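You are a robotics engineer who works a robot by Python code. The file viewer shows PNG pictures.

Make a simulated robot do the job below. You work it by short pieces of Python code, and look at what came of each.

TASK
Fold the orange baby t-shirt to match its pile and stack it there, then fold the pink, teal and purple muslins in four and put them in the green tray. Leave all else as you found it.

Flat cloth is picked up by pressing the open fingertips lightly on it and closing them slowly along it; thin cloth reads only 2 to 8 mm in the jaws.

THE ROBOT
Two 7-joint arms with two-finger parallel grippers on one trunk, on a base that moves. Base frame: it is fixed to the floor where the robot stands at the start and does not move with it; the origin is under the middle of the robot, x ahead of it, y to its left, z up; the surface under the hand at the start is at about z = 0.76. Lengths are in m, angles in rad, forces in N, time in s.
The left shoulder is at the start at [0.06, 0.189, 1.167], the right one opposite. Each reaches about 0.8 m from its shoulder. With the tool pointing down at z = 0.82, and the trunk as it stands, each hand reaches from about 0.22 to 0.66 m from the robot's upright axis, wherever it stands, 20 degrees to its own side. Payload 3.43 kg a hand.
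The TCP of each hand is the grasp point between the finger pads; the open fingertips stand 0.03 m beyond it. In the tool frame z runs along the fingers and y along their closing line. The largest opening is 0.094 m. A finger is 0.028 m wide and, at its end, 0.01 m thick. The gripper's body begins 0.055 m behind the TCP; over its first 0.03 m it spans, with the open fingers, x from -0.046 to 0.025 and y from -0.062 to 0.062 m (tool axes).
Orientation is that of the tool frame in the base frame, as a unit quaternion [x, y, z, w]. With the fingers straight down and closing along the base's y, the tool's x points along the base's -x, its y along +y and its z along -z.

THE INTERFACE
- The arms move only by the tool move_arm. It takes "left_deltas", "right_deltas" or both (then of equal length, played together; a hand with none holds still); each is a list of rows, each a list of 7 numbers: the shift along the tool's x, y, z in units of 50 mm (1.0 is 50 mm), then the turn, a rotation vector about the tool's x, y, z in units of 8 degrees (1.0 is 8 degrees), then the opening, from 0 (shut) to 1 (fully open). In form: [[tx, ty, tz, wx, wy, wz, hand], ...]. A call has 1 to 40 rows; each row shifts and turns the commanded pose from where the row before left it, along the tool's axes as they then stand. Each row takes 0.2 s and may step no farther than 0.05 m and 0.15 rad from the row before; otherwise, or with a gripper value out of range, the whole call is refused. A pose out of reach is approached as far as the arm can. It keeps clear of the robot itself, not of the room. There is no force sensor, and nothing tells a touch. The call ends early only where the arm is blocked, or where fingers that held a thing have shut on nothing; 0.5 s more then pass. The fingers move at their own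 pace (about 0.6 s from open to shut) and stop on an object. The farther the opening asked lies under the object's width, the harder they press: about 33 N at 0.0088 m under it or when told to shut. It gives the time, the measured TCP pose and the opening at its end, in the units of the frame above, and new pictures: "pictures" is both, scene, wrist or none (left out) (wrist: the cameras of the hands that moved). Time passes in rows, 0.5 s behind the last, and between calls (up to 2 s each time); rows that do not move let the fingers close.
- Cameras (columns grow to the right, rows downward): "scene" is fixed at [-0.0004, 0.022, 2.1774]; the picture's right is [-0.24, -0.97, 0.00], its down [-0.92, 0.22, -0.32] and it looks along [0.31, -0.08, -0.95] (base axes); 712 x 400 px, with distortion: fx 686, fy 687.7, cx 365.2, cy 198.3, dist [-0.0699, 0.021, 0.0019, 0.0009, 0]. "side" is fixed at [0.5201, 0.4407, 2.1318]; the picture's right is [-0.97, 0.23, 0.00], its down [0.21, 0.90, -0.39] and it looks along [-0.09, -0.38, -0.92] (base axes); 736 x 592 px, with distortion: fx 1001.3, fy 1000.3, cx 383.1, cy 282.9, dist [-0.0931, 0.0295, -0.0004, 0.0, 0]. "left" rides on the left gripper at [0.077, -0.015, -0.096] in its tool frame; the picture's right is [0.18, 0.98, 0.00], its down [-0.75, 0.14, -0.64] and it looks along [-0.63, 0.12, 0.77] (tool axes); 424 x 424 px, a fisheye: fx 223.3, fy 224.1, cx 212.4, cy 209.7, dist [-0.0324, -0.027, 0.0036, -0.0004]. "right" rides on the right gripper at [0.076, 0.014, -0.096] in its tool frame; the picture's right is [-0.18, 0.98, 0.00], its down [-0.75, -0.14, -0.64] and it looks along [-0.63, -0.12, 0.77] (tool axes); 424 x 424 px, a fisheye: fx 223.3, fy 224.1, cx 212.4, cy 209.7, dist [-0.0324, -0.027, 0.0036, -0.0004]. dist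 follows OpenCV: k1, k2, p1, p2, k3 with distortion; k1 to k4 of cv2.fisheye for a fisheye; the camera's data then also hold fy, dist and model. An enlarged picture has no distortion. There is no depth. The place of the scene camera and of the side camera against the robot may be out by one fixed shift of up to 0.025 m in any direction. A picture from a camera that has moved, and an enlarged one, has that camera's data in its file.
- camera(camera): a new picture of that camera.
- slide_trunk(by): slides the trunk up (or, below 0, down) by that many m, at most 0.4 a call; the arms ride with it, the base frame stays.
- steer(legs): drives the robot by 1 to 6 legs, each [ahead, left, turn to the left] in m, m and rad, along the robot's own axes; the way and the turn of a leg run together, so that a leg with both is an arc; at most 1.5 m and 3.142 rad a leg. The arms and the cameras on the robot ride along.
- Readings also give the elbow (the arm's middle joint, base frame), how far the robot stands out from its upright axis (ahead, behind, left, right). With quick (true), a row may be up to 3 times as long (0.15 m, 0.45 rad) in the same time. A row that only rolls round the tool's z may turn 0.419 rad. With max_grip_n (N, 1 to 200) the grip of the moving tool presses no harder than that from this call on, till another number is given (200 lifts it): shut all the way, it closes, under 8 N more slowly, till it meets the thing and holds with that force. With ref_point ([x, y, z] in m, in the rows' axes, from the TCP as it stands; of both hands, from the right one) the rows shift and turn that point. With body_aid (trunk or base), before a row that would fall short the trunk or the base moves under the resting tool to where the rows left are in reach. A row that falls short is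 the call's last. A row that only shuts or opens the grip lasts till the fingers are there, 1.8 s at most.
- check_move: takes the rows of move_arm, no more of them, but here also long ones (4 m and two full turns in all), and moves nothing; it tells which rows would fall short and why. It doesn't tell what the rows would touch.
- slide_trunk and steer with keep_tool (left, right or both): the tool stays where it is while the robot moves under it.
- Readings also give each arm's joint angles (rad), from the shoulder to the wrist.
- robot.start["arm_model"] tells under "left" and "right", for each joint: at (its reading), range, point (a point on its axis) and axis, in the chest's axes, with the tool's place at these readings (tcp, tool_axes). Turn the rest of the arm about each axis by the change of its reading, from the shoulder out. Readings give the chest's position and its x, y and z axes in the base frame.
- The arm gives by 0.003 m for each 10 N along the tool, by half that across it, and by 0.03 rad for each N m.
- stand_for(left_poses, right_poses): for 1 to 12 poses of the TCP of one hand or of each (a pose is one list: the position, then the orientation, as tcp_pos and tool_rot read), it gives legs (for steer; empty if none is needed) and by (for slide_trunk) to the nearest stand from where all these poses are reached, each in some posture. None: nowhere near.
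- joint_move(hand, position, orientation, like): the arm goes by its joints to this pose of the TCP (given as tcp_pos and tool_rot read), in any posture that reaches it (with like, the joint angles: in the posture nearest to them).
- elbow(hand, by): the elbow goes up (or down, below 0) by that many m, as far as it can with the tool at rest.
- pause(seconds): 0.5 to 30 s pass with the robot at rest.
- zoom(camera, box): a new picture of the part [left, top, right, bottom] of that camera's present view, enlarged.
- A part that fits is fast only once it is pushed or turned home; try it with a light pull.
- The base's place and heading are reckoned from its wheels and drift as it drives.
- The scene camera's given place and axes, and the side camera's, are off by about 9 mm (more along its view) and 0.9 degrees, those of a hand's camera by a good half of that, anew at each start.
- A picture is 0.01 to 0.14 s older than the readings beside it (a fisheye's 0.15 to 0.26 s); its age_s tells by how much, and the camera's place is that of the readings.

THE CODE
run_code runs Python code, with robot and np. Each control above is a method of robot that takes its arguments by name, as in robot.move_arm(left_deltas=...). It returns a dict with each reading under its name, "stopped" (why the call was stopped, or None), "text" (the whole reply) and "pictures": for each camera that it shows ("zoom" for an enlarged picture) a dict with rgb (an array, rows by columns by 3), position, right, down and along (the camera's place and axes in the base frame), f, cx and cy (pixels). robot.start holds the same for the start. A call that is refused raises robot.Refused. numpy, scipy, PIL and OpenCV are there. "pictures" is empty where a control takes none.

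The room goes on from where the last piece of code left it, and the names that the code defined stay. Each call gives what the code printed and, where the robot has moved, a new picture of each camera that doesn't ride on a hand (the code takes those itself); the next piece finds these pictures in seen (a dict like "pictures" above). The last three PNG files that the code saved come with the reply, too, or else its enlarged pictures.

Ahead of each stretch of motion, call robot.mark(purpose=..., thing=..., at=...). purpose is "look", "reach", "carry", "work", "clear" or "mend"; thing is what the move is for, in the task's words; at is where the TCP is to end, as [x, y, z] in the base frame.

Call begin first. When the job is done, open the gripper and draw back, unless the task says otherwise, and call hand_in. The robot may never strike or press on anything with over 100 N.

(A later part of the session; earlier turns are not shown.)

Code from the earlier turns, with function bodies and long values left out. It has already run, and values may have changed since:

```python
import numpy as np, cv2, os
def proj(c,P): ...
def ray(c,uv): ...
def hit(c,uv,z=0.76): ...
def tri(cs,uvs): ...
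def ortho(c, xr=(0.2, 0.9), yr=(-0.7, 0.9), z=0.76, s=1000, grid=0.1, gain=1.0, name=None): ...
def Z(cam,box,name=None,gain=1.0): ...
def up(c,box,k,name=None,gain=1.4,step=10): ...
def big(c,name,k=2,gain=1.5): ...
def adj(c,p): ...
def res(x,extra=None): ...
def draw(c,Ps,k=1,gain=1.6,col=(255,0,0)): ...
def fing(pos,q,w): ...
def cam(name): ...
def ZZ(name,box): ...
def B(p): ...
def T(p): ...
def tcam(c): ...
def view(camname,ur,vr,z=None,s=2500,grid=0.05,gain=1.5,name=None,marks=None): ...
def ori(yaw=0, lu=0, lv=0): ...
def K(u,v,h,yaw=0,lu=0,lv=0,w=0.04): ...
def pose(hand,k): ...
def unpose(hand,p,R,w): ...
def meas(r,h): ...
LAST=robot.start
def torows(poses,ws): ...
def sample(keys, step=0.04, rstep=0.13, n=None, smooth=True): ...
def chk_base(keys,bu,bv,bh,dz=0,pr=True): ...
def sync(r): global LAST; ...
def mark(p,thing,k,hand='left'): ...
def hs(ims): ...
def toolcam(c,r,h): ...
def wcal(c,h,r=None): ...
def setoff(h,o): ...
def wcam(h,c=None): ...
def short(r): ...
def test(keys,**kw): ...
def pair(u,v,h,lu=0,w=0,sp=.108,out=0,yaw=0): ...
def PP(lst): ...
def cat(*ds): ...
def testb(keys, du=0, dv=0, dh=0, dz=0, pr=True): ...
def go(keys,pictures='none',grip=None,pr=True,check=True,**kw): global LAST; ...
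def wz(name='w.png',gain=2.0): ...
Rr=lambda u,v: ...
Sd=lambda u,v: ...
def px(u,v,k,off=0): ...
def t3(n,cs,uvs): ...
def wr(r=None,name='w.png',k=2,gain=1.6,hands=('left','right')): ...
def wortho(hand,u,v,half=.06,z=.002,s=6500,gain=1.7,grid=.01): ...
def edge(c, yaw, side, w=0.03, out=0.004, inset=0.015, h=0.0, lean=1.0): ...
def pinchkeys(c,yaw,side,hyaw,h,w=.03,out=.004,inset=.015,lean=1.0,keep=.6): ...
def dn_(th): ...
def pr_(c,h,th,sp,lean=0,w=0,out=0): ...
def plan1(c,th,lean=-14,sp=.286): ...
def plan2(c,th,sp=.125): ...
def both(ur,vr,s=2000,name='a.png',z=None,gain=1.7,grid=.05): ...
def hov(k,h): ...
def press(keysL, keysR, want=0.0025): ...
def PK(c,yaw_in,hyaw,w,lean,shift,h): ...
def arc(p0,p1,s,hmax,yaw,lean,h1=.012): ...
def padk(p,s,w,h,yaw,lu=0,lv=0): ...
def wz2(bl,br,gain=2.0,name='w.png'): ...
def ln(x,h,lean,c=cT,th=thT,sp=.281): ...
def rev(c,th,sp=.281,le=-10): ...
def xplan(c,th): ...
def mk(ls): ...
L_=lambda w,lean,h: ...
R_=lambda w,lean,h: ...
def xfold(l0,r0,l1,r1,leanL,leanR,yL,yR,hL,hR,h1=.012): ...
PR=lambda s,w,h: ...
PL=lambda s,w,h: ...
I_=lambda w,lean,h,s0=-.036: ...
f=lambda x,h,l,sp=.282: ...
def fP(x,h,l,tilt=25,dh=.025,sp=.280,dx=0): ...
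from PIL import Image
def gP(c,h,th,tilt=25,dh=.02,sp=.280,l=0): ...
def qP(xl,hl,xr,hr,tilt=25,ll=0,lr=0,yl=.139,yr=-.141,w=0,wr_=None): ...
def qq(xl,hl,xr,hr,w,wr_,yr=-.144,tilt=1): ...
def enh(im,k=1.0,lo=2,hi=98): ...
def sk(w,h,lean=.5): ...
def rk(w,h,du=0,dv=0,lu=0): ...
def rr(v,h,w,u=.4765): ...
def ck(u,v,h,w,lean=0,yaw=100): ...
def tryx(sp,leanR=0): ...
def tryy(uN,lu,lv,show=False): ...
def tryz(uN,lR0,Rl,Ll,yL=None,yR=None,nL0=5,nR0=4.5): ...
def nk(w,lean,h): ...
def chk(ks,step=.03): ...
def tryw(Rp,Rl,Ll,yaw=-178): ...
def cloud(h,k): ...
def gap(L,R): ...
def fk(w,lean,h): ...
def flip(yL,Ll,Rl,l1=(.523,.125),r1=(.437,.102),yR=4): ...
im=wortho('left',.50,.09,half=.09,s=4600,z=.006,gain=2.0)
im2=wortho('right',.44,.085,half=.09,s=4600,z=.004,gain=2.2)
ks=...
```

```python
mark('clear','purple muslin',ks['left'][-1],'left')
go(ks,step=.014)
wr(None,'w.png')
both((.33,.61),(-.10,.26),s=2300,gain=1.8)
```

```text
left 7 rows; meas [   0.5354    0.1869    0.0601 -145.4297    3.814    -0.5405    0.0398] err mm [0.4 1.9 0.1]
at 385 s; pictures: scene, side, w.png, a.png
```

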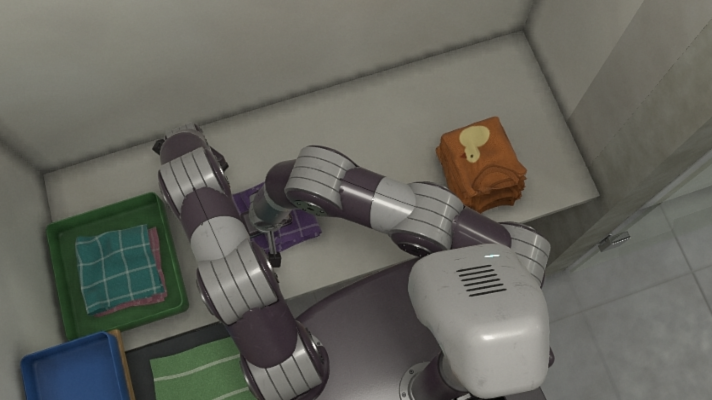

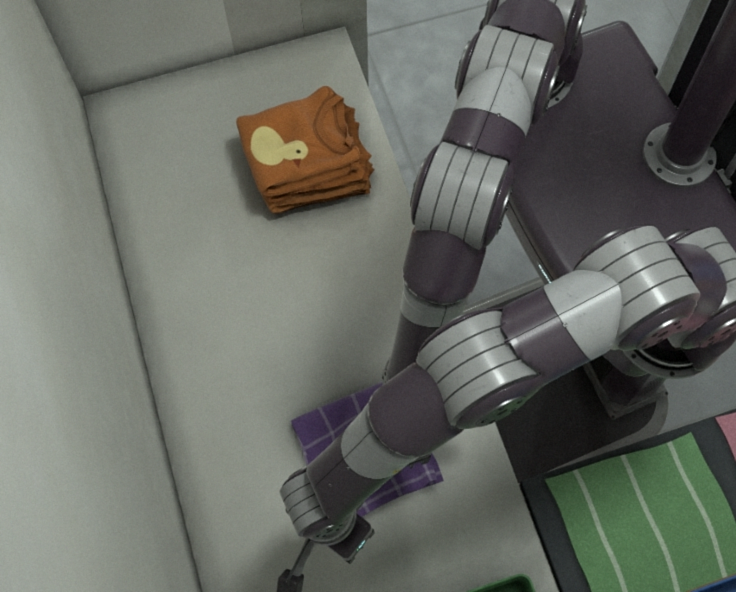

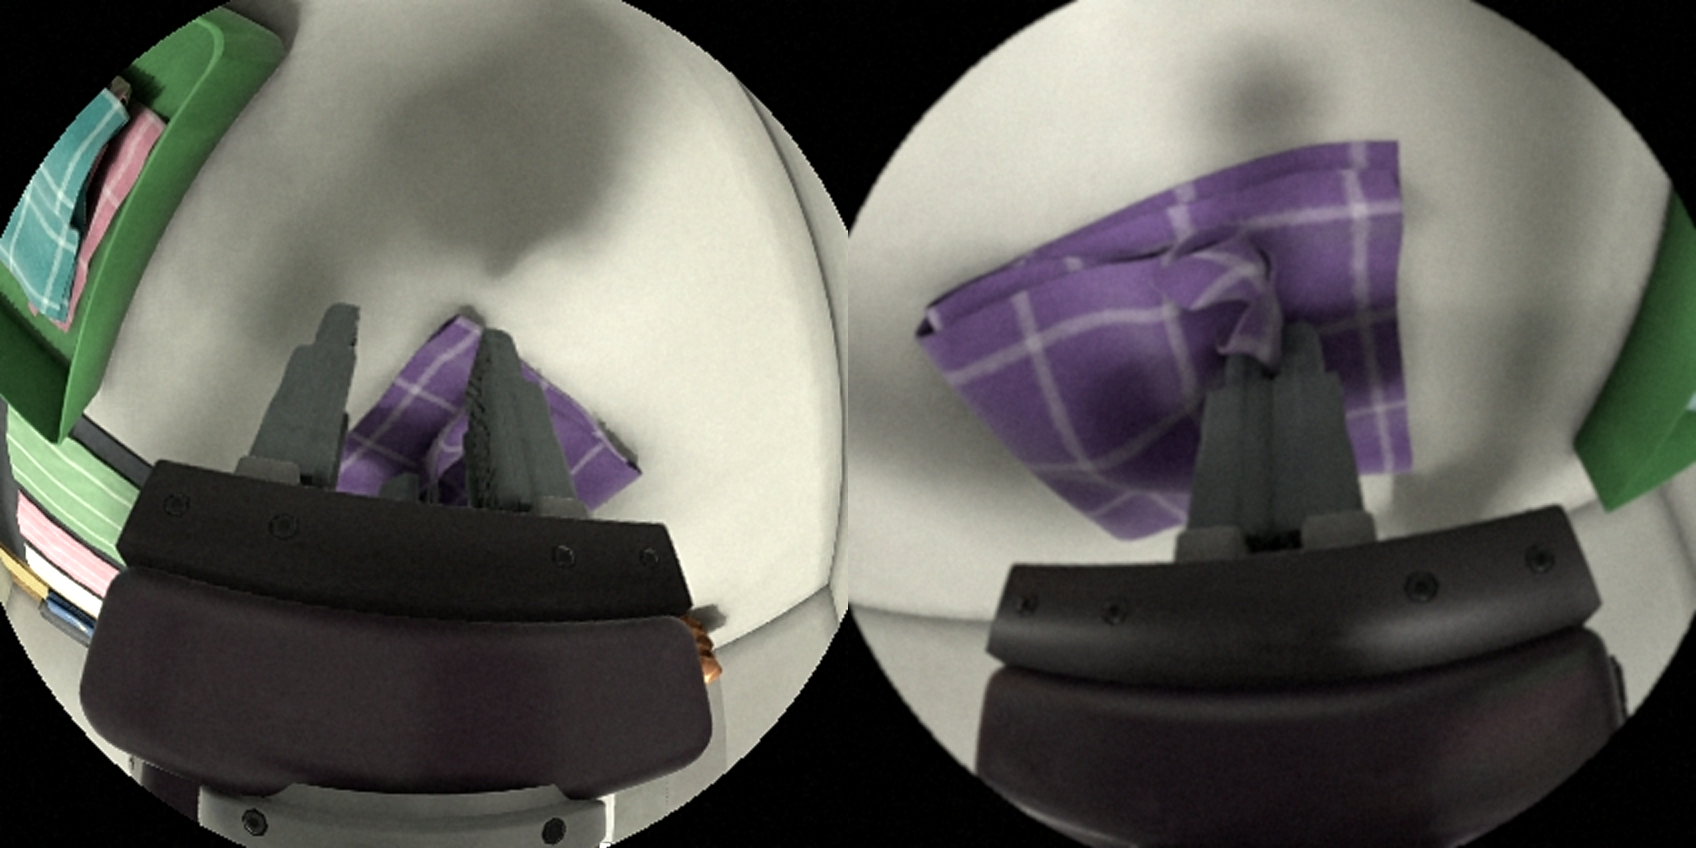

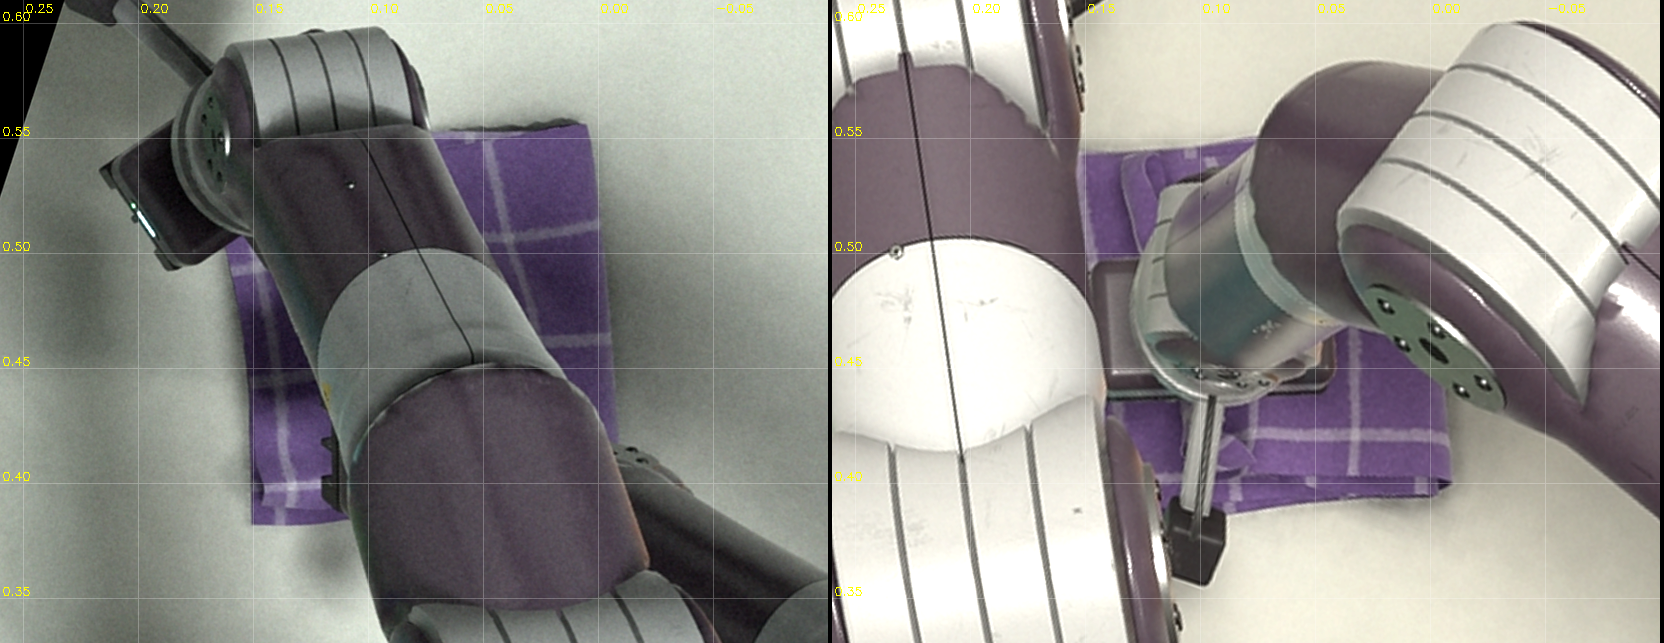

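```python
ks={'right':[K(.446,.109,.011,4,-5,-4,0),K(.446,.12,.010,4,-2,-2,.026),K(.446,.135,.010,4,-1,0,.03)]}
ks2={'right':[K(.446,.155,.011,4,-1,0,.03),K(.446,.175,.016,4,-1,0,.03)]}
print(chk(cat(ks,ks2),step=.012))
mark('clear','purple muslin',ks2['right'][-1],'right')
if chk(ks,step=.012)[0]:
    go(ks,step=.012)
    wr(None,'w.png')
    zl,zr=wz2([140,130,330,270],[110,70,300,230],gain=2.3,name='a.png')
```

```text
(False, 9, 'right hand would fall short: row 1, 2, 3, 4, 5, 7, 9 (row 1: joint 5 at its end (1 is at the shoulder); short by 0.003 m and 0.052')
at 385 s; pictures: scene, side
```

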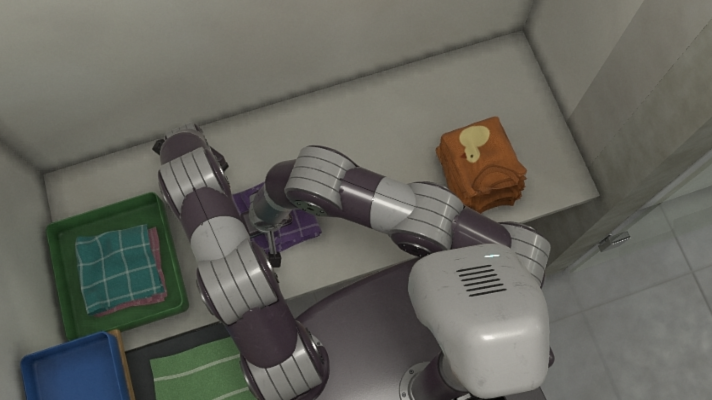

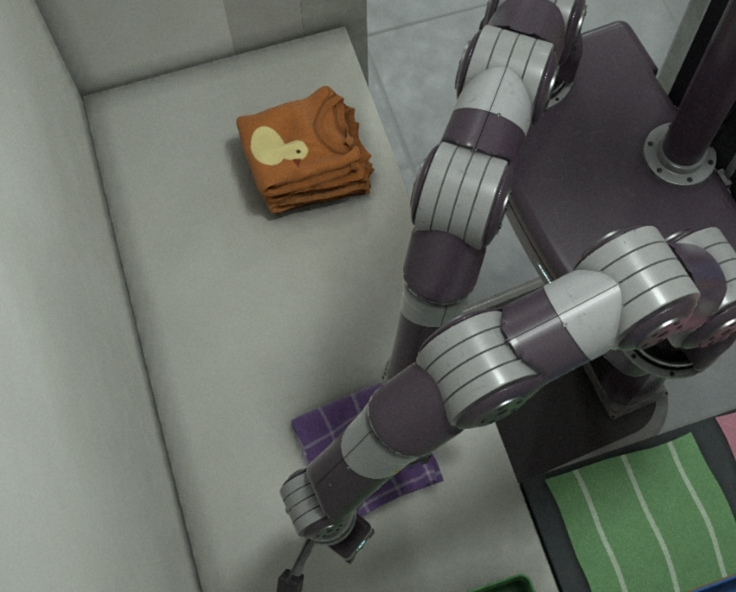

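```python
print([l for l in LAST['text'].split('\n') if 'joint angles' in l or 'elbow' in l])
print([(j['range']) for j in robot.start['arm_model']['right']['joints']] if 'joints' in robot.start['arm_model']['right'] else robot.start['arm_model']['right'])
for ln_ in ((-10,-8),(-7,-8),(-4,-8),(0,-8),(2,-4),(3,0),(-10,-12),(-10,-4)):
    ks={'right':[K(.446,.109,.012,4,*ln_,0),K(.446,.12,.012,4,*ln_,.026),K(.446,.135,.012,4,*ln_,.03),K(.446,.155,.012,4,*ln_,.03),K(.446,.175,.016,4,*ln_,.03)]}
    print(ln_,chk(ks,step=.012))
```

```text
['left_joint angles: [0.063, 0.75, 0.682, 1.145, -0.035, 0.628, -2.662]', 'left_elbow: [0.366, 0.1882, 1.2668]', 'right_joint angles: [-0.826, 1.122, 0.124, 1.576, 2.597, -0.112, -1.761]', 'right_elbow: [0.3351, 0.0091, 1.25]']
{'at': [0.22707, 0.40404, 0.51714, 2.10993, -0.00332, 0.11833, -0.22707], 'range': [[-2.25147, 2.25147], [-0.31416, 2.70526], [-0.45379, 1.65806], [0.03491, 2.56563], [-2.86234, 2.86234], [-2.00713, 0.95993], [-3.00197, 3.00197]], 'point': [[0.0586, -0.1883, -0.0994], [0.0585, -0.1882, 0.0006], [0.1191, -0.2022, 0.1466], [0.2626, -0.2354, 0.2153], [0.3056, -0.2453, 0.1331], [0.3256, -0.25, -0.0496], [0.3252, -0.2499, -0.1196]], 'axis': [[0.0013, -0.0005, -1.0], [0.2251, 0.9743, -0.0002], [0.2251, 0.9743, -0.0002], [0.2251, 0.9743, -0.0002], [0.1089, -0.0254, -0.9937], [0.2219, 0.9751, -0.0006], [-0.0063, 0.0008, -1.0]], 'slides': [False, False, False, False, False, False, False], 'tcp': [0.3243, -0.2498, -0.2546], 'tool_axes': [[-1.0, -0.0033, 0.0063], [-0.0033, 1.0, 0.0009], [-0.0063, 0.0008, -1.0]]}
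(-10, -8) (True, 8, 'every row is in reach')
(-7, -8) (False, 8, 'right hand would fall short: row 3, 5, 7 (row 3: joint 5 at its end (1 is at the shoulder); short by 0.006 m and 0.0 rad')
(-4, -8) (False, 8, 'right hand would fall short: row 1, 3, 5, 7 (row 1: joint 5 at its end (1 is at the shoulder); short by 0.003 m and 0.07 rad')
(0, -8) (False, 9, 'right hand would fall short: row 1, 4, 6, 8 (row 1: joint 5 at its end (1 is at the shoulder); short by 0.003 m and 0.087 rad')
(2, -4) (False, 10, 'right hand would fall short: row 1, 2, 5, 7, 9 (row 1: joint 5 at its end (1 is at the shoulder); short by 0.002 m and 0.087 rad')
(3, 0) (False, 10, 'right hand would fall short: row 1, 2, 5, 7, 9 (row 1: joint 5 at its end (1 is at the shoulder); short by 0.003 m and 0.105 rad')
(-10, -12) (False, 8, 'right hand would fall short: row 8 (row 8: joint 5 at its end (1 is at the shoulder); short by 0.012 m and 0.0 rad')
(-10, -4) (True, 8, 'every row is in reach')
at 385 s; pictures: scene, side
```

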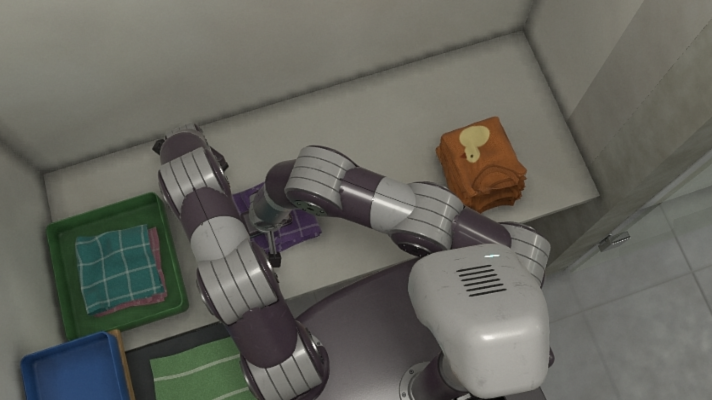

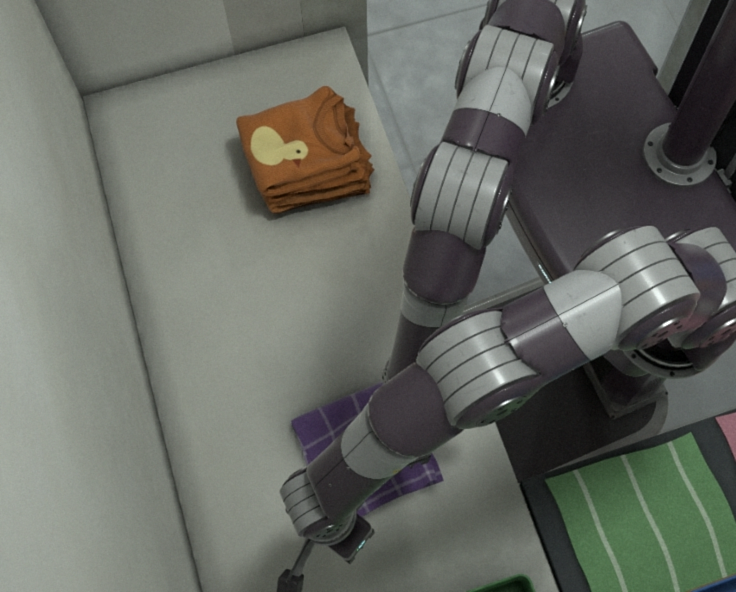

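```python
ln_=(-10,-4)
ks={'right':[K(.446,.109,.011,4,*ln_,0),K(.446,.12,.010,4,*ln_,.026),K(.446,.138,.010,4,*ln_,.03)]}
go(ks,step=.012)
wr(None,'w.png')
zl,zr=wz2([140,130,330,270],[110,70,300,230],gain=2.3,name='a.png')
```

```text
right 4 rows; meas [  0.4467   0.1368   0.0091   3.9065 -10.3749  -3.7861   0.0285] err mm [ 0.7 -1.2 -0.9]
at 387 s; pictures: scene, side, w.png, a.png
```

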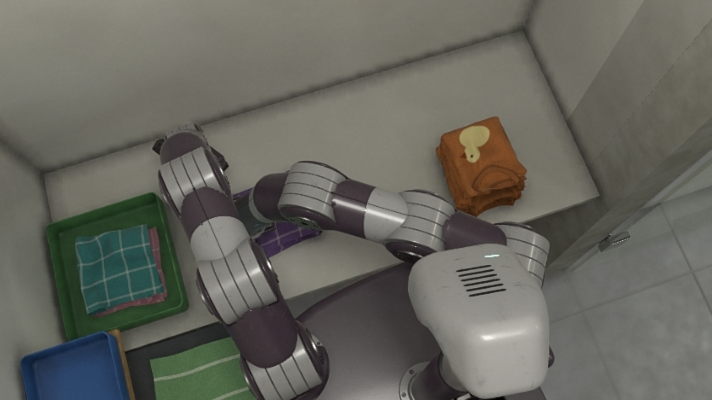

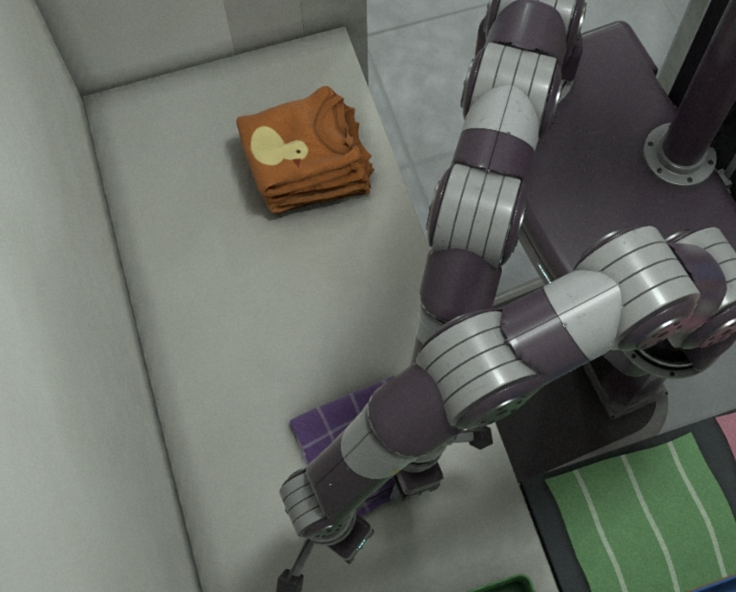

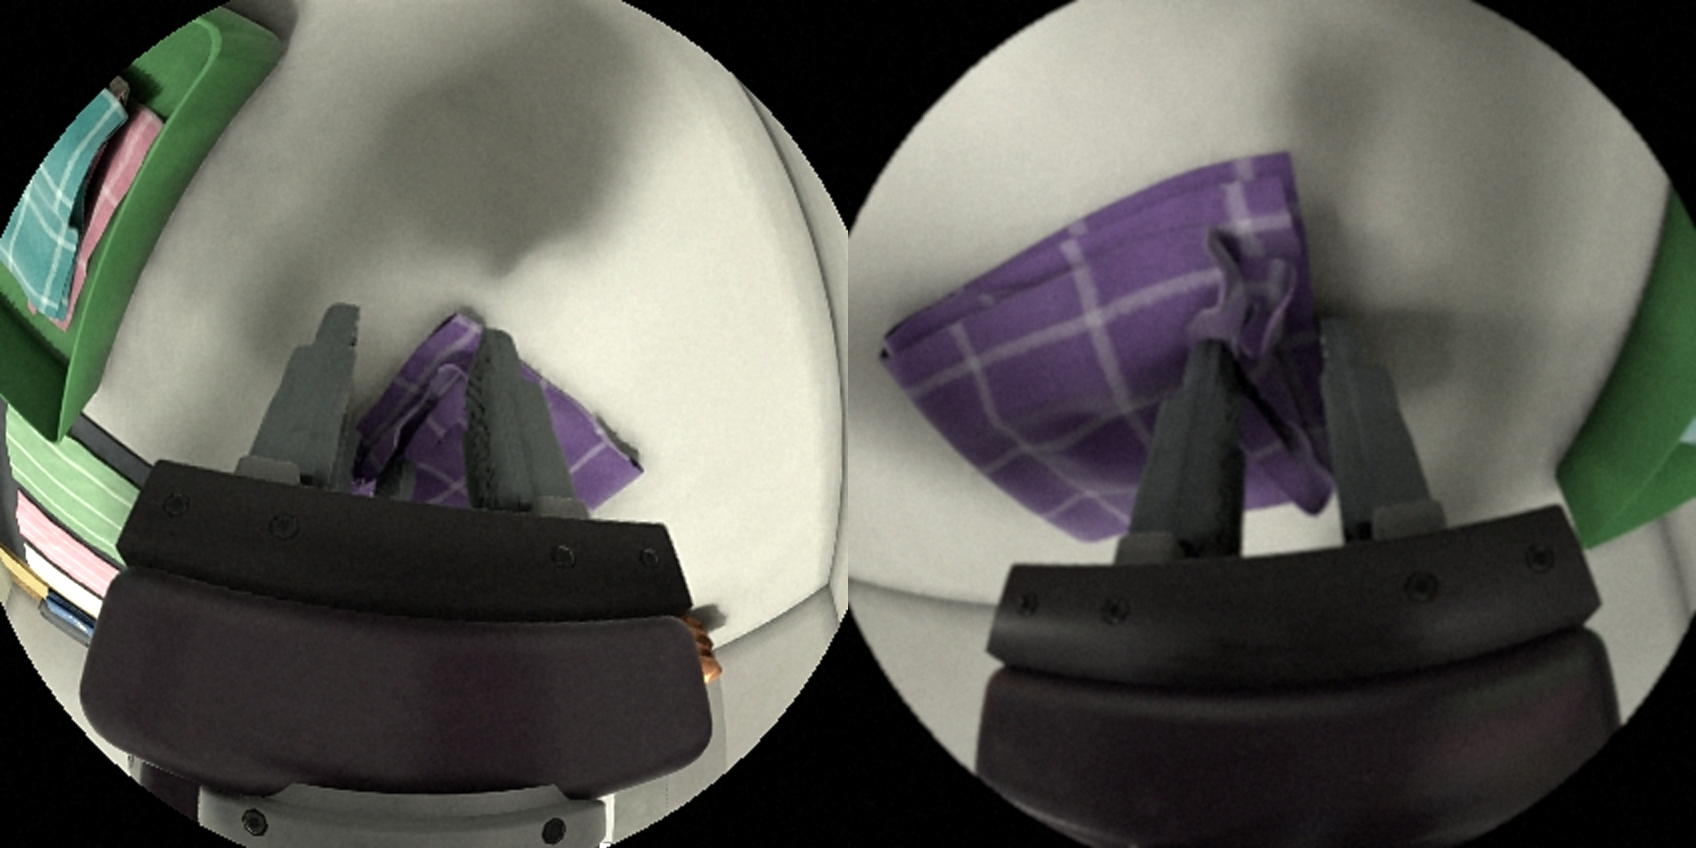

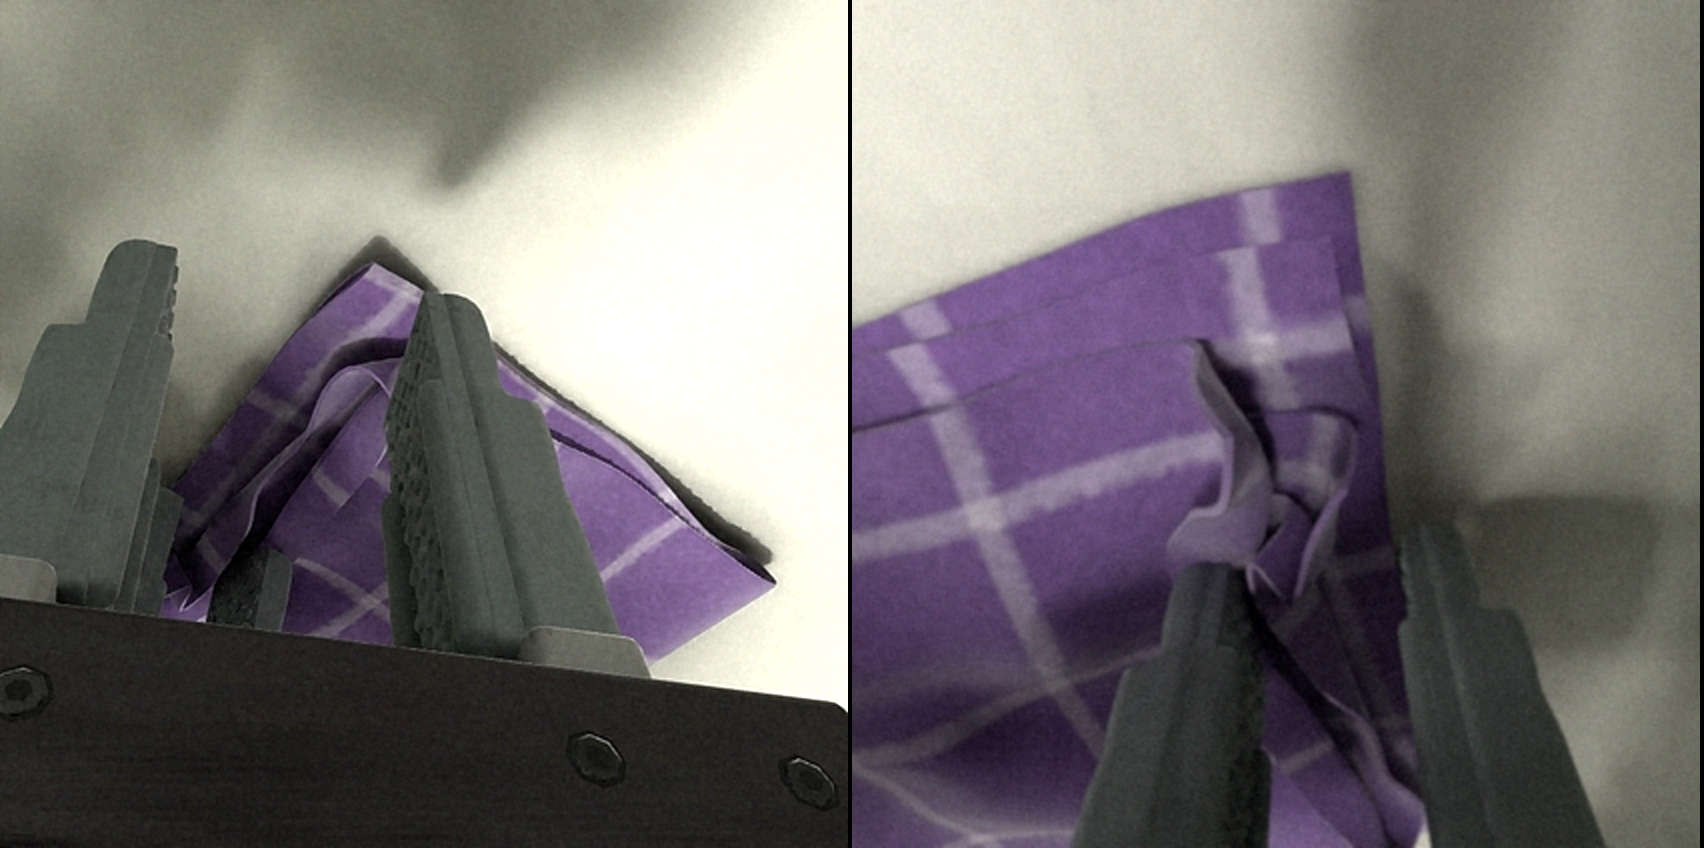

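```python
ks={'right':[K(.446,.156,.0105,4,*ln_,.03)]}
go(ks,step=.009)
zl,zr=wz2([140,130,330,270],[90,70,280,230],gain=2.3,name='a.png')
```

```text
right 3 rows; meas [  0.4468   0.1547   0.0093   3.9065 -10.3738  -3.6714   0.0285] err mm [ 0.8 -1.3 -1.2]
at 388 s; pictures: scene, side, a.png
```

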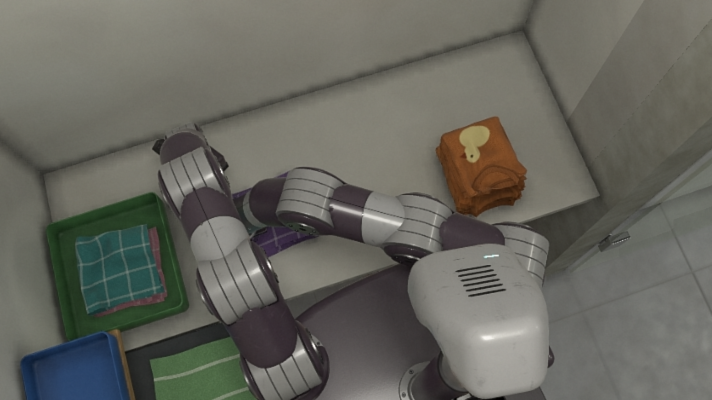

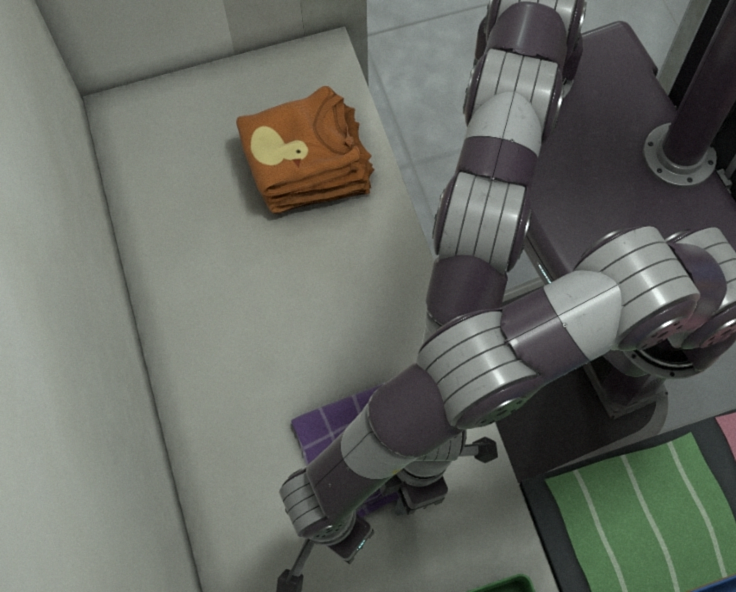

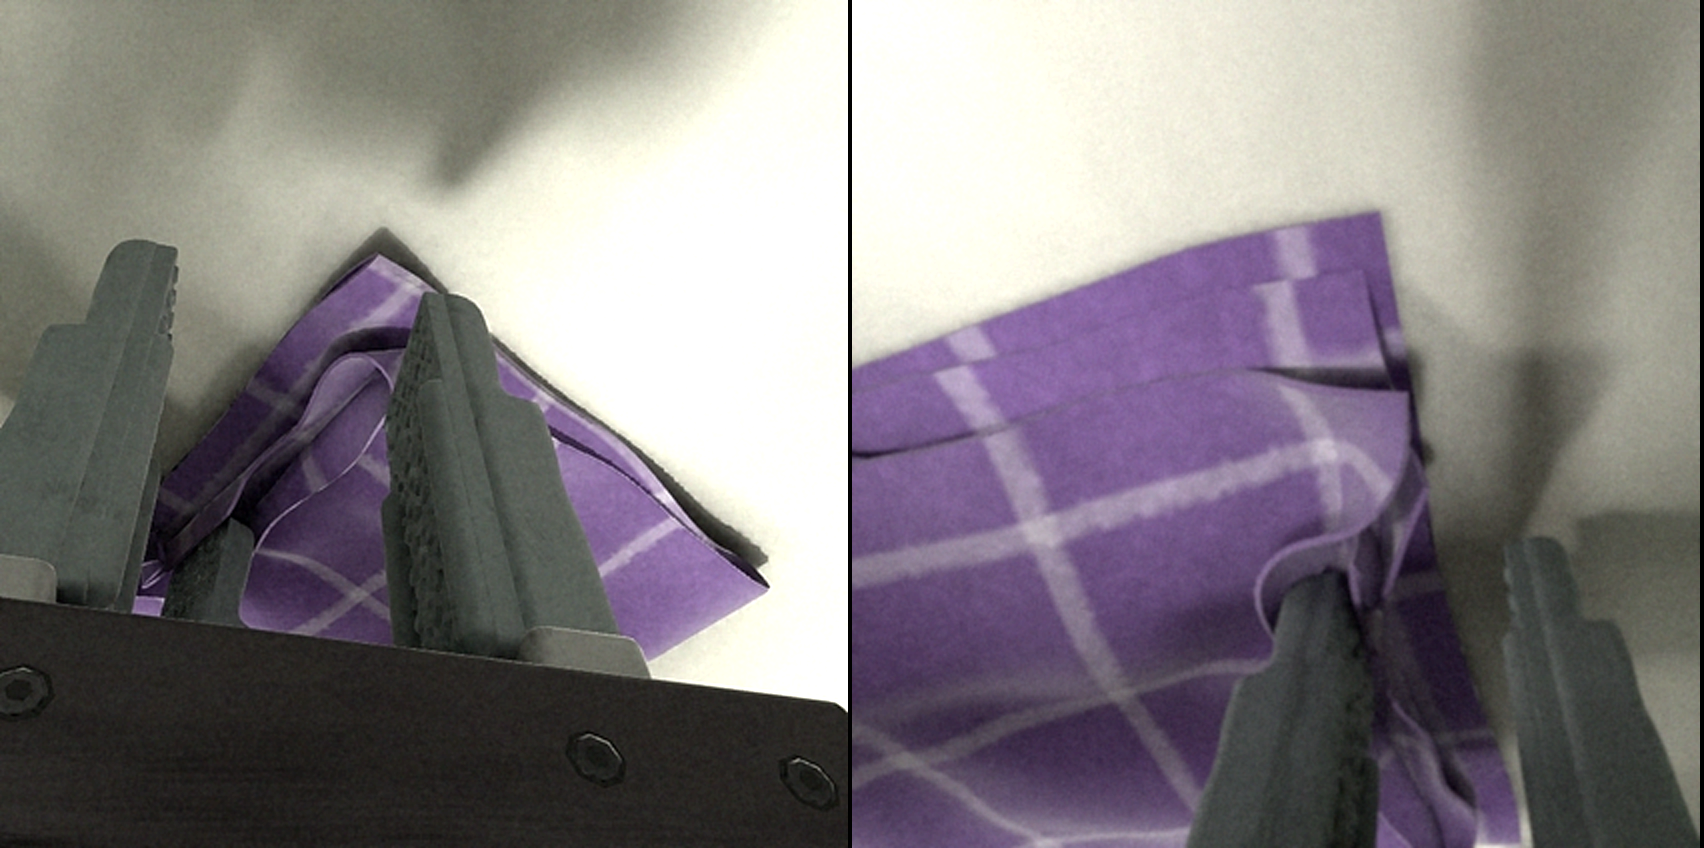

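```python
ks={'right':[K(.446,.178,.0105,4,*ln_,.03)]}
go(ks,step=.009)
zl,zr=wz2([140,130,330,270],[70,70,260,230],gain=2.3,name='a.png')
```

```text
right 3 rows; meas [  0.4464   0.1767   0.0092   3.9065 -10.3738  -3.6714   0.0285] err mm [ 0.4 -1.3 -1.3]
at 389 s; pictures: scene, side, a.png
```

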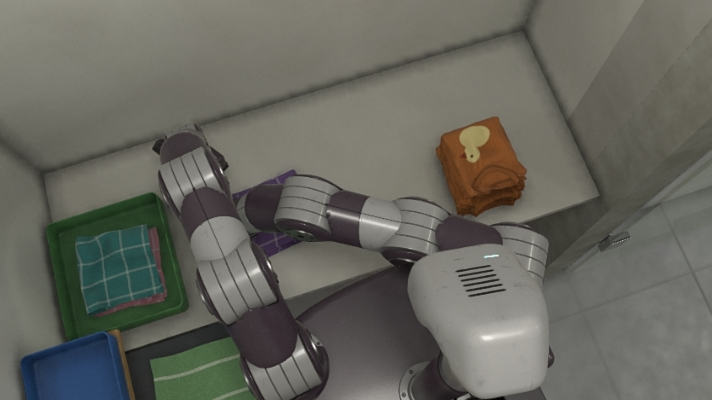

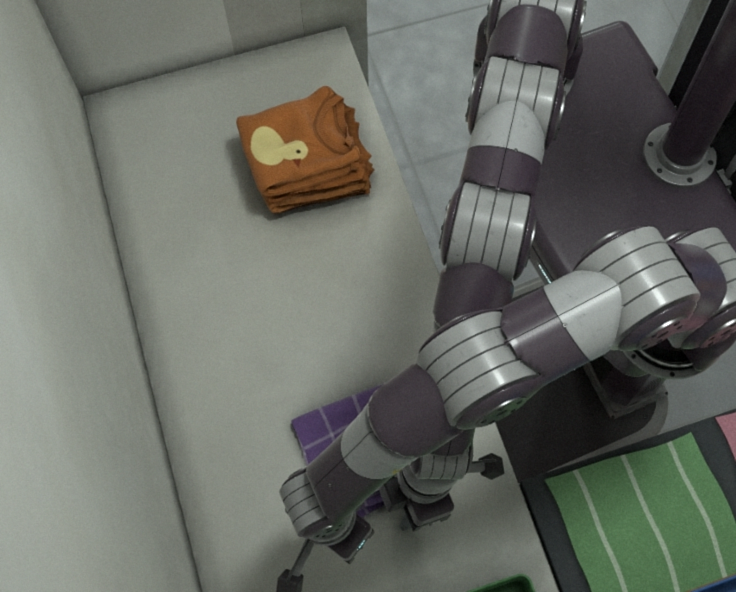

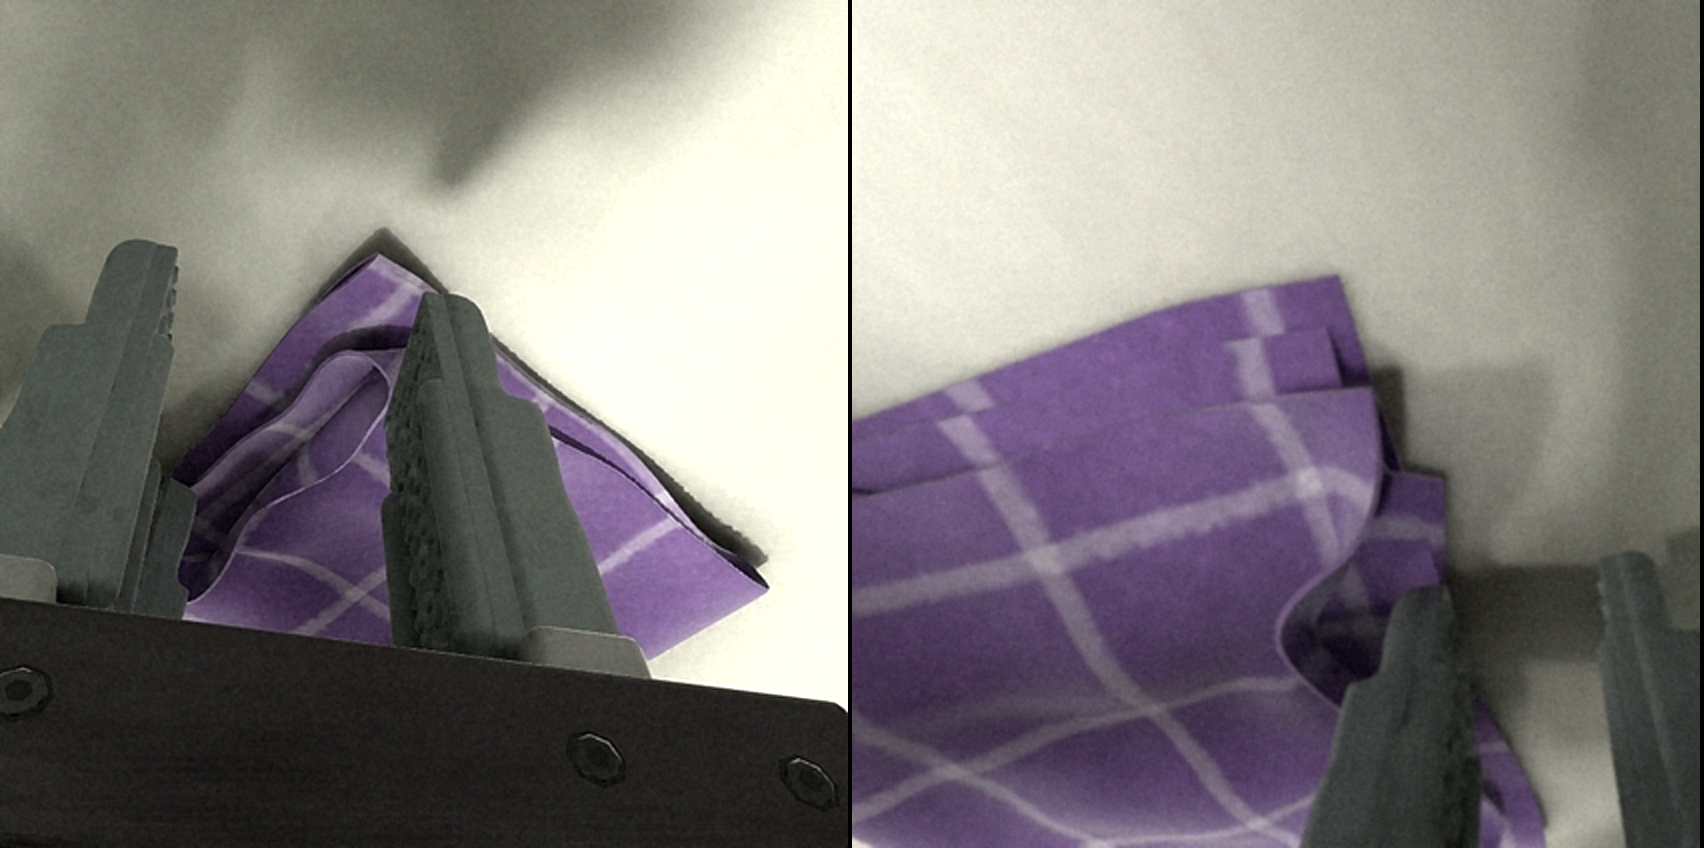

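```python
for end in (K(.37,-.2,.24,10,-8,-12,.06),K(.38,-.19,.22,4,-6,-10,.06),K(.40,-.18,.2,4,-10,-10,.06)):
    ks={'right':[K(.444,.184,.035,4,-10,-4,.035),K(.43,.15,.08,4,-11,-6,.05),K(.41,0,.15,4,-11,-9,.06),end]}
    r_=chk(ks);print(r_)
    if r_[0]: break
if r_[0]:
    mark('clear','purple muslin',end,'right')
    go(ks,step=.04)
    both((.35,.59),(-.04,.22),s=3100,gain=1.8)
    Image.fromarray(hs([big(Z('left',[140,130,330,270]),None,2,2.0),wortho('left',.48,.11,half=.08,s=5000,z=.008,gain=2.0)])).save('w.png')
```

```text
(True, 17, 'every row is in reach')
right 14 rows; meas [  0.3679  -0.2011   0.2395  10.0962  -8.573  -11.9819   0.0585] err mm [-2.1 -1.1 -0.5]
at 393 s; pictures: scene, side, a.png, w.png
```

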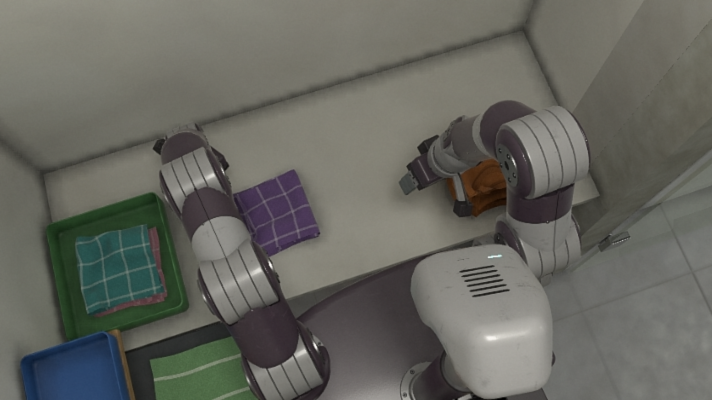

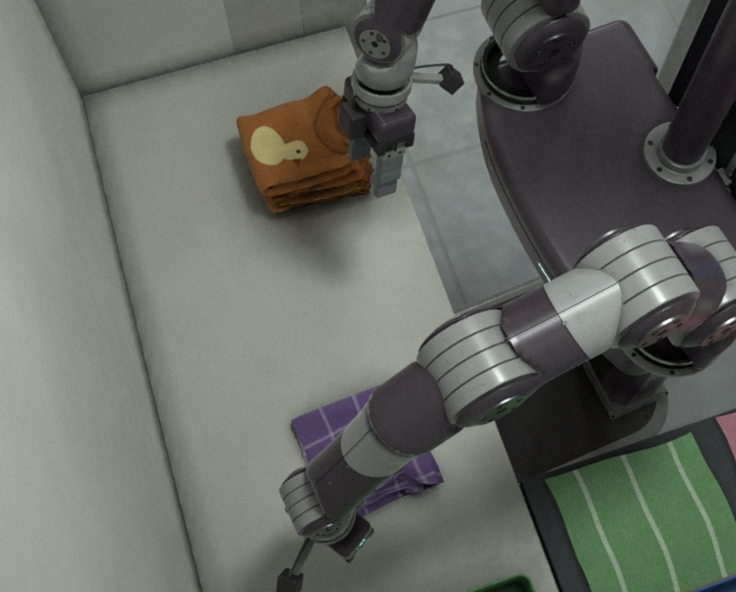

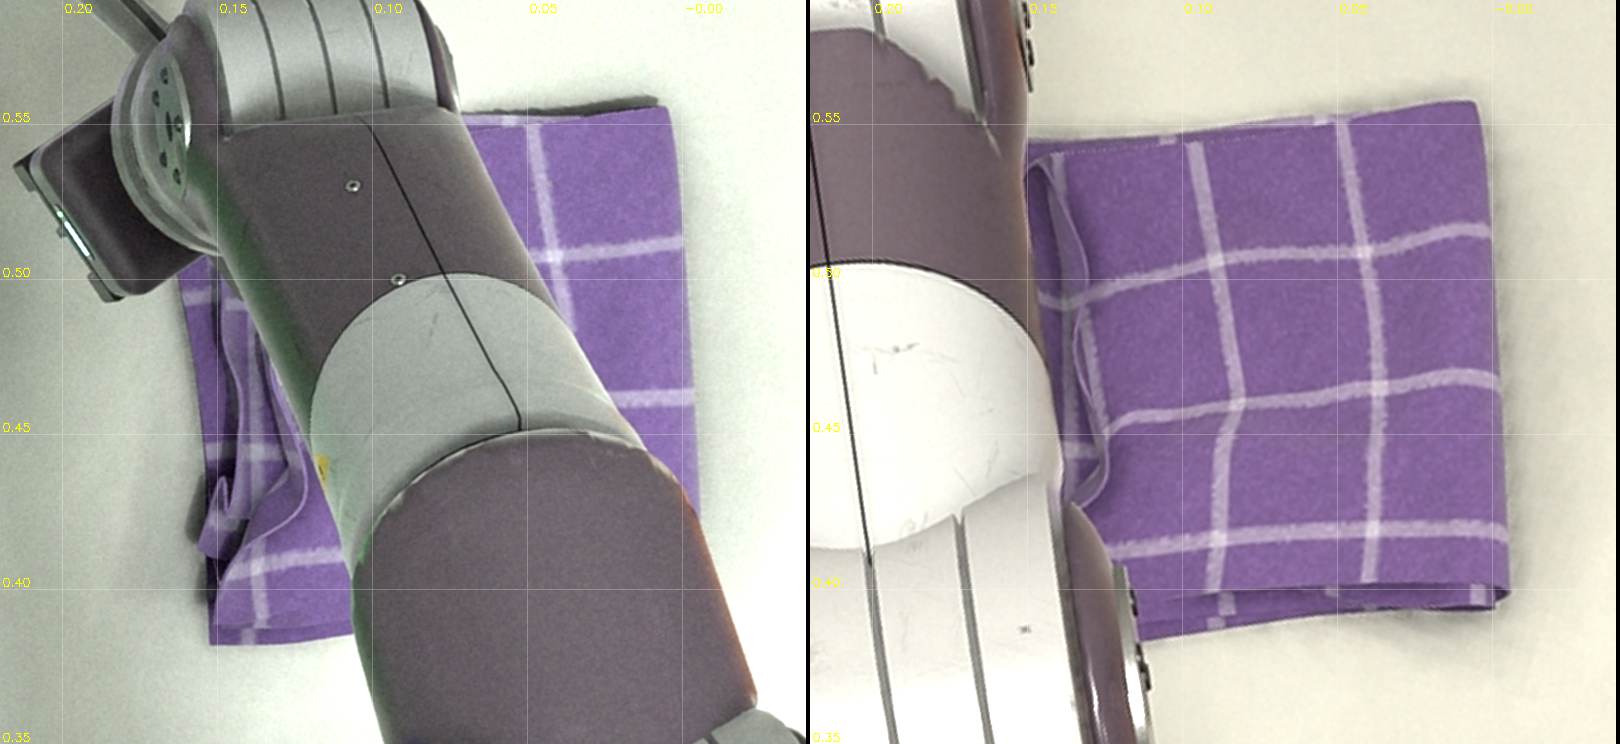

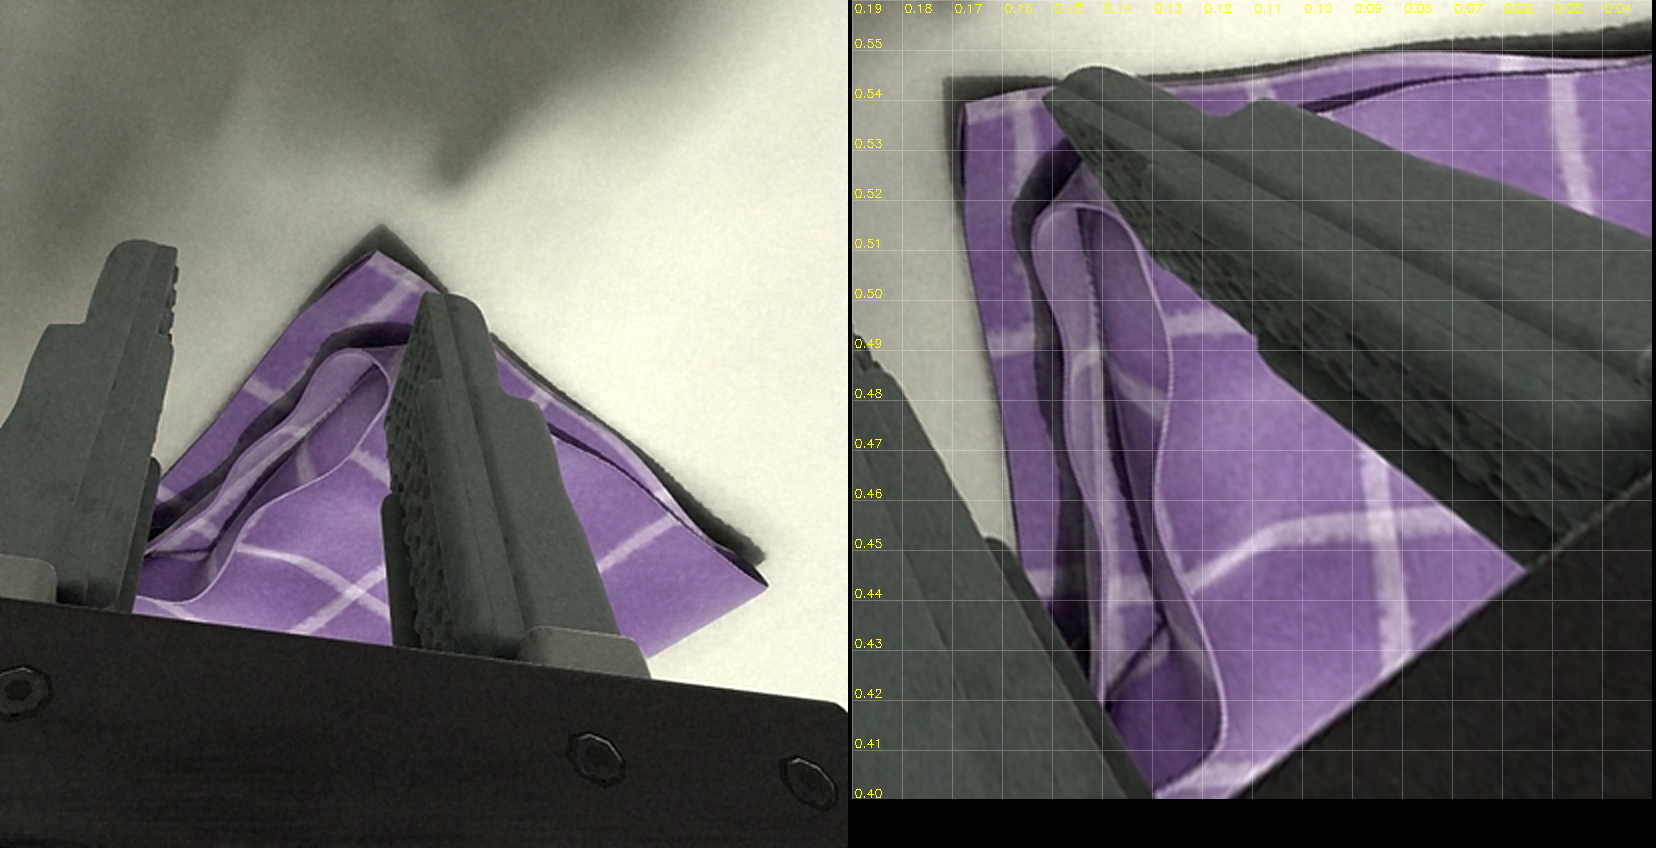

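```python
def pk2(w,lean,h,yaw=-166,P0=(.478,.139)): return PK(np.array(P0),yaw+270,yaw,w,lean,-.036+w/2,h)
for yaw in (-172,-166,-160):
    ks={'left':[K(.505,.135,.06,(yaw-145)/2,2,-3,.015),pk2(.006,7,.03,yaw),pk2(.006,7,.008,yaw),pk2(.025,3.2,.008,yaw),pk2(.045,1.2,.0078,yaw),pk2(.066,0,.0075,yaw),pk2(.066,0,.04,yaw)]}
    r_=chk(ks,step=.015);print(yaw,r_)
    if r_[0]: break
yawS=yaw
mark('work','purple muslin',ks['left'][5],'left')
go({'left':ks['left'][:3]},step=.016)
Image.fromarray(hs([big(Z('left',[110,100,320,280]),None,2,2.0),wortho('left',.48,.12,half=.07,s=6000,z=.008,gain=2.0)])).save('w.png')
```

```text
-172 (True, 17, 'every row is in reach')
left 10 rows; meas [   0.4833    0.1084    0.0073 -172.0756    0.8653   -7.4378    0.0074] err mm [ 0.7  2.1 -0.7]
at 396 s; pictures: scene, side, w.png
```

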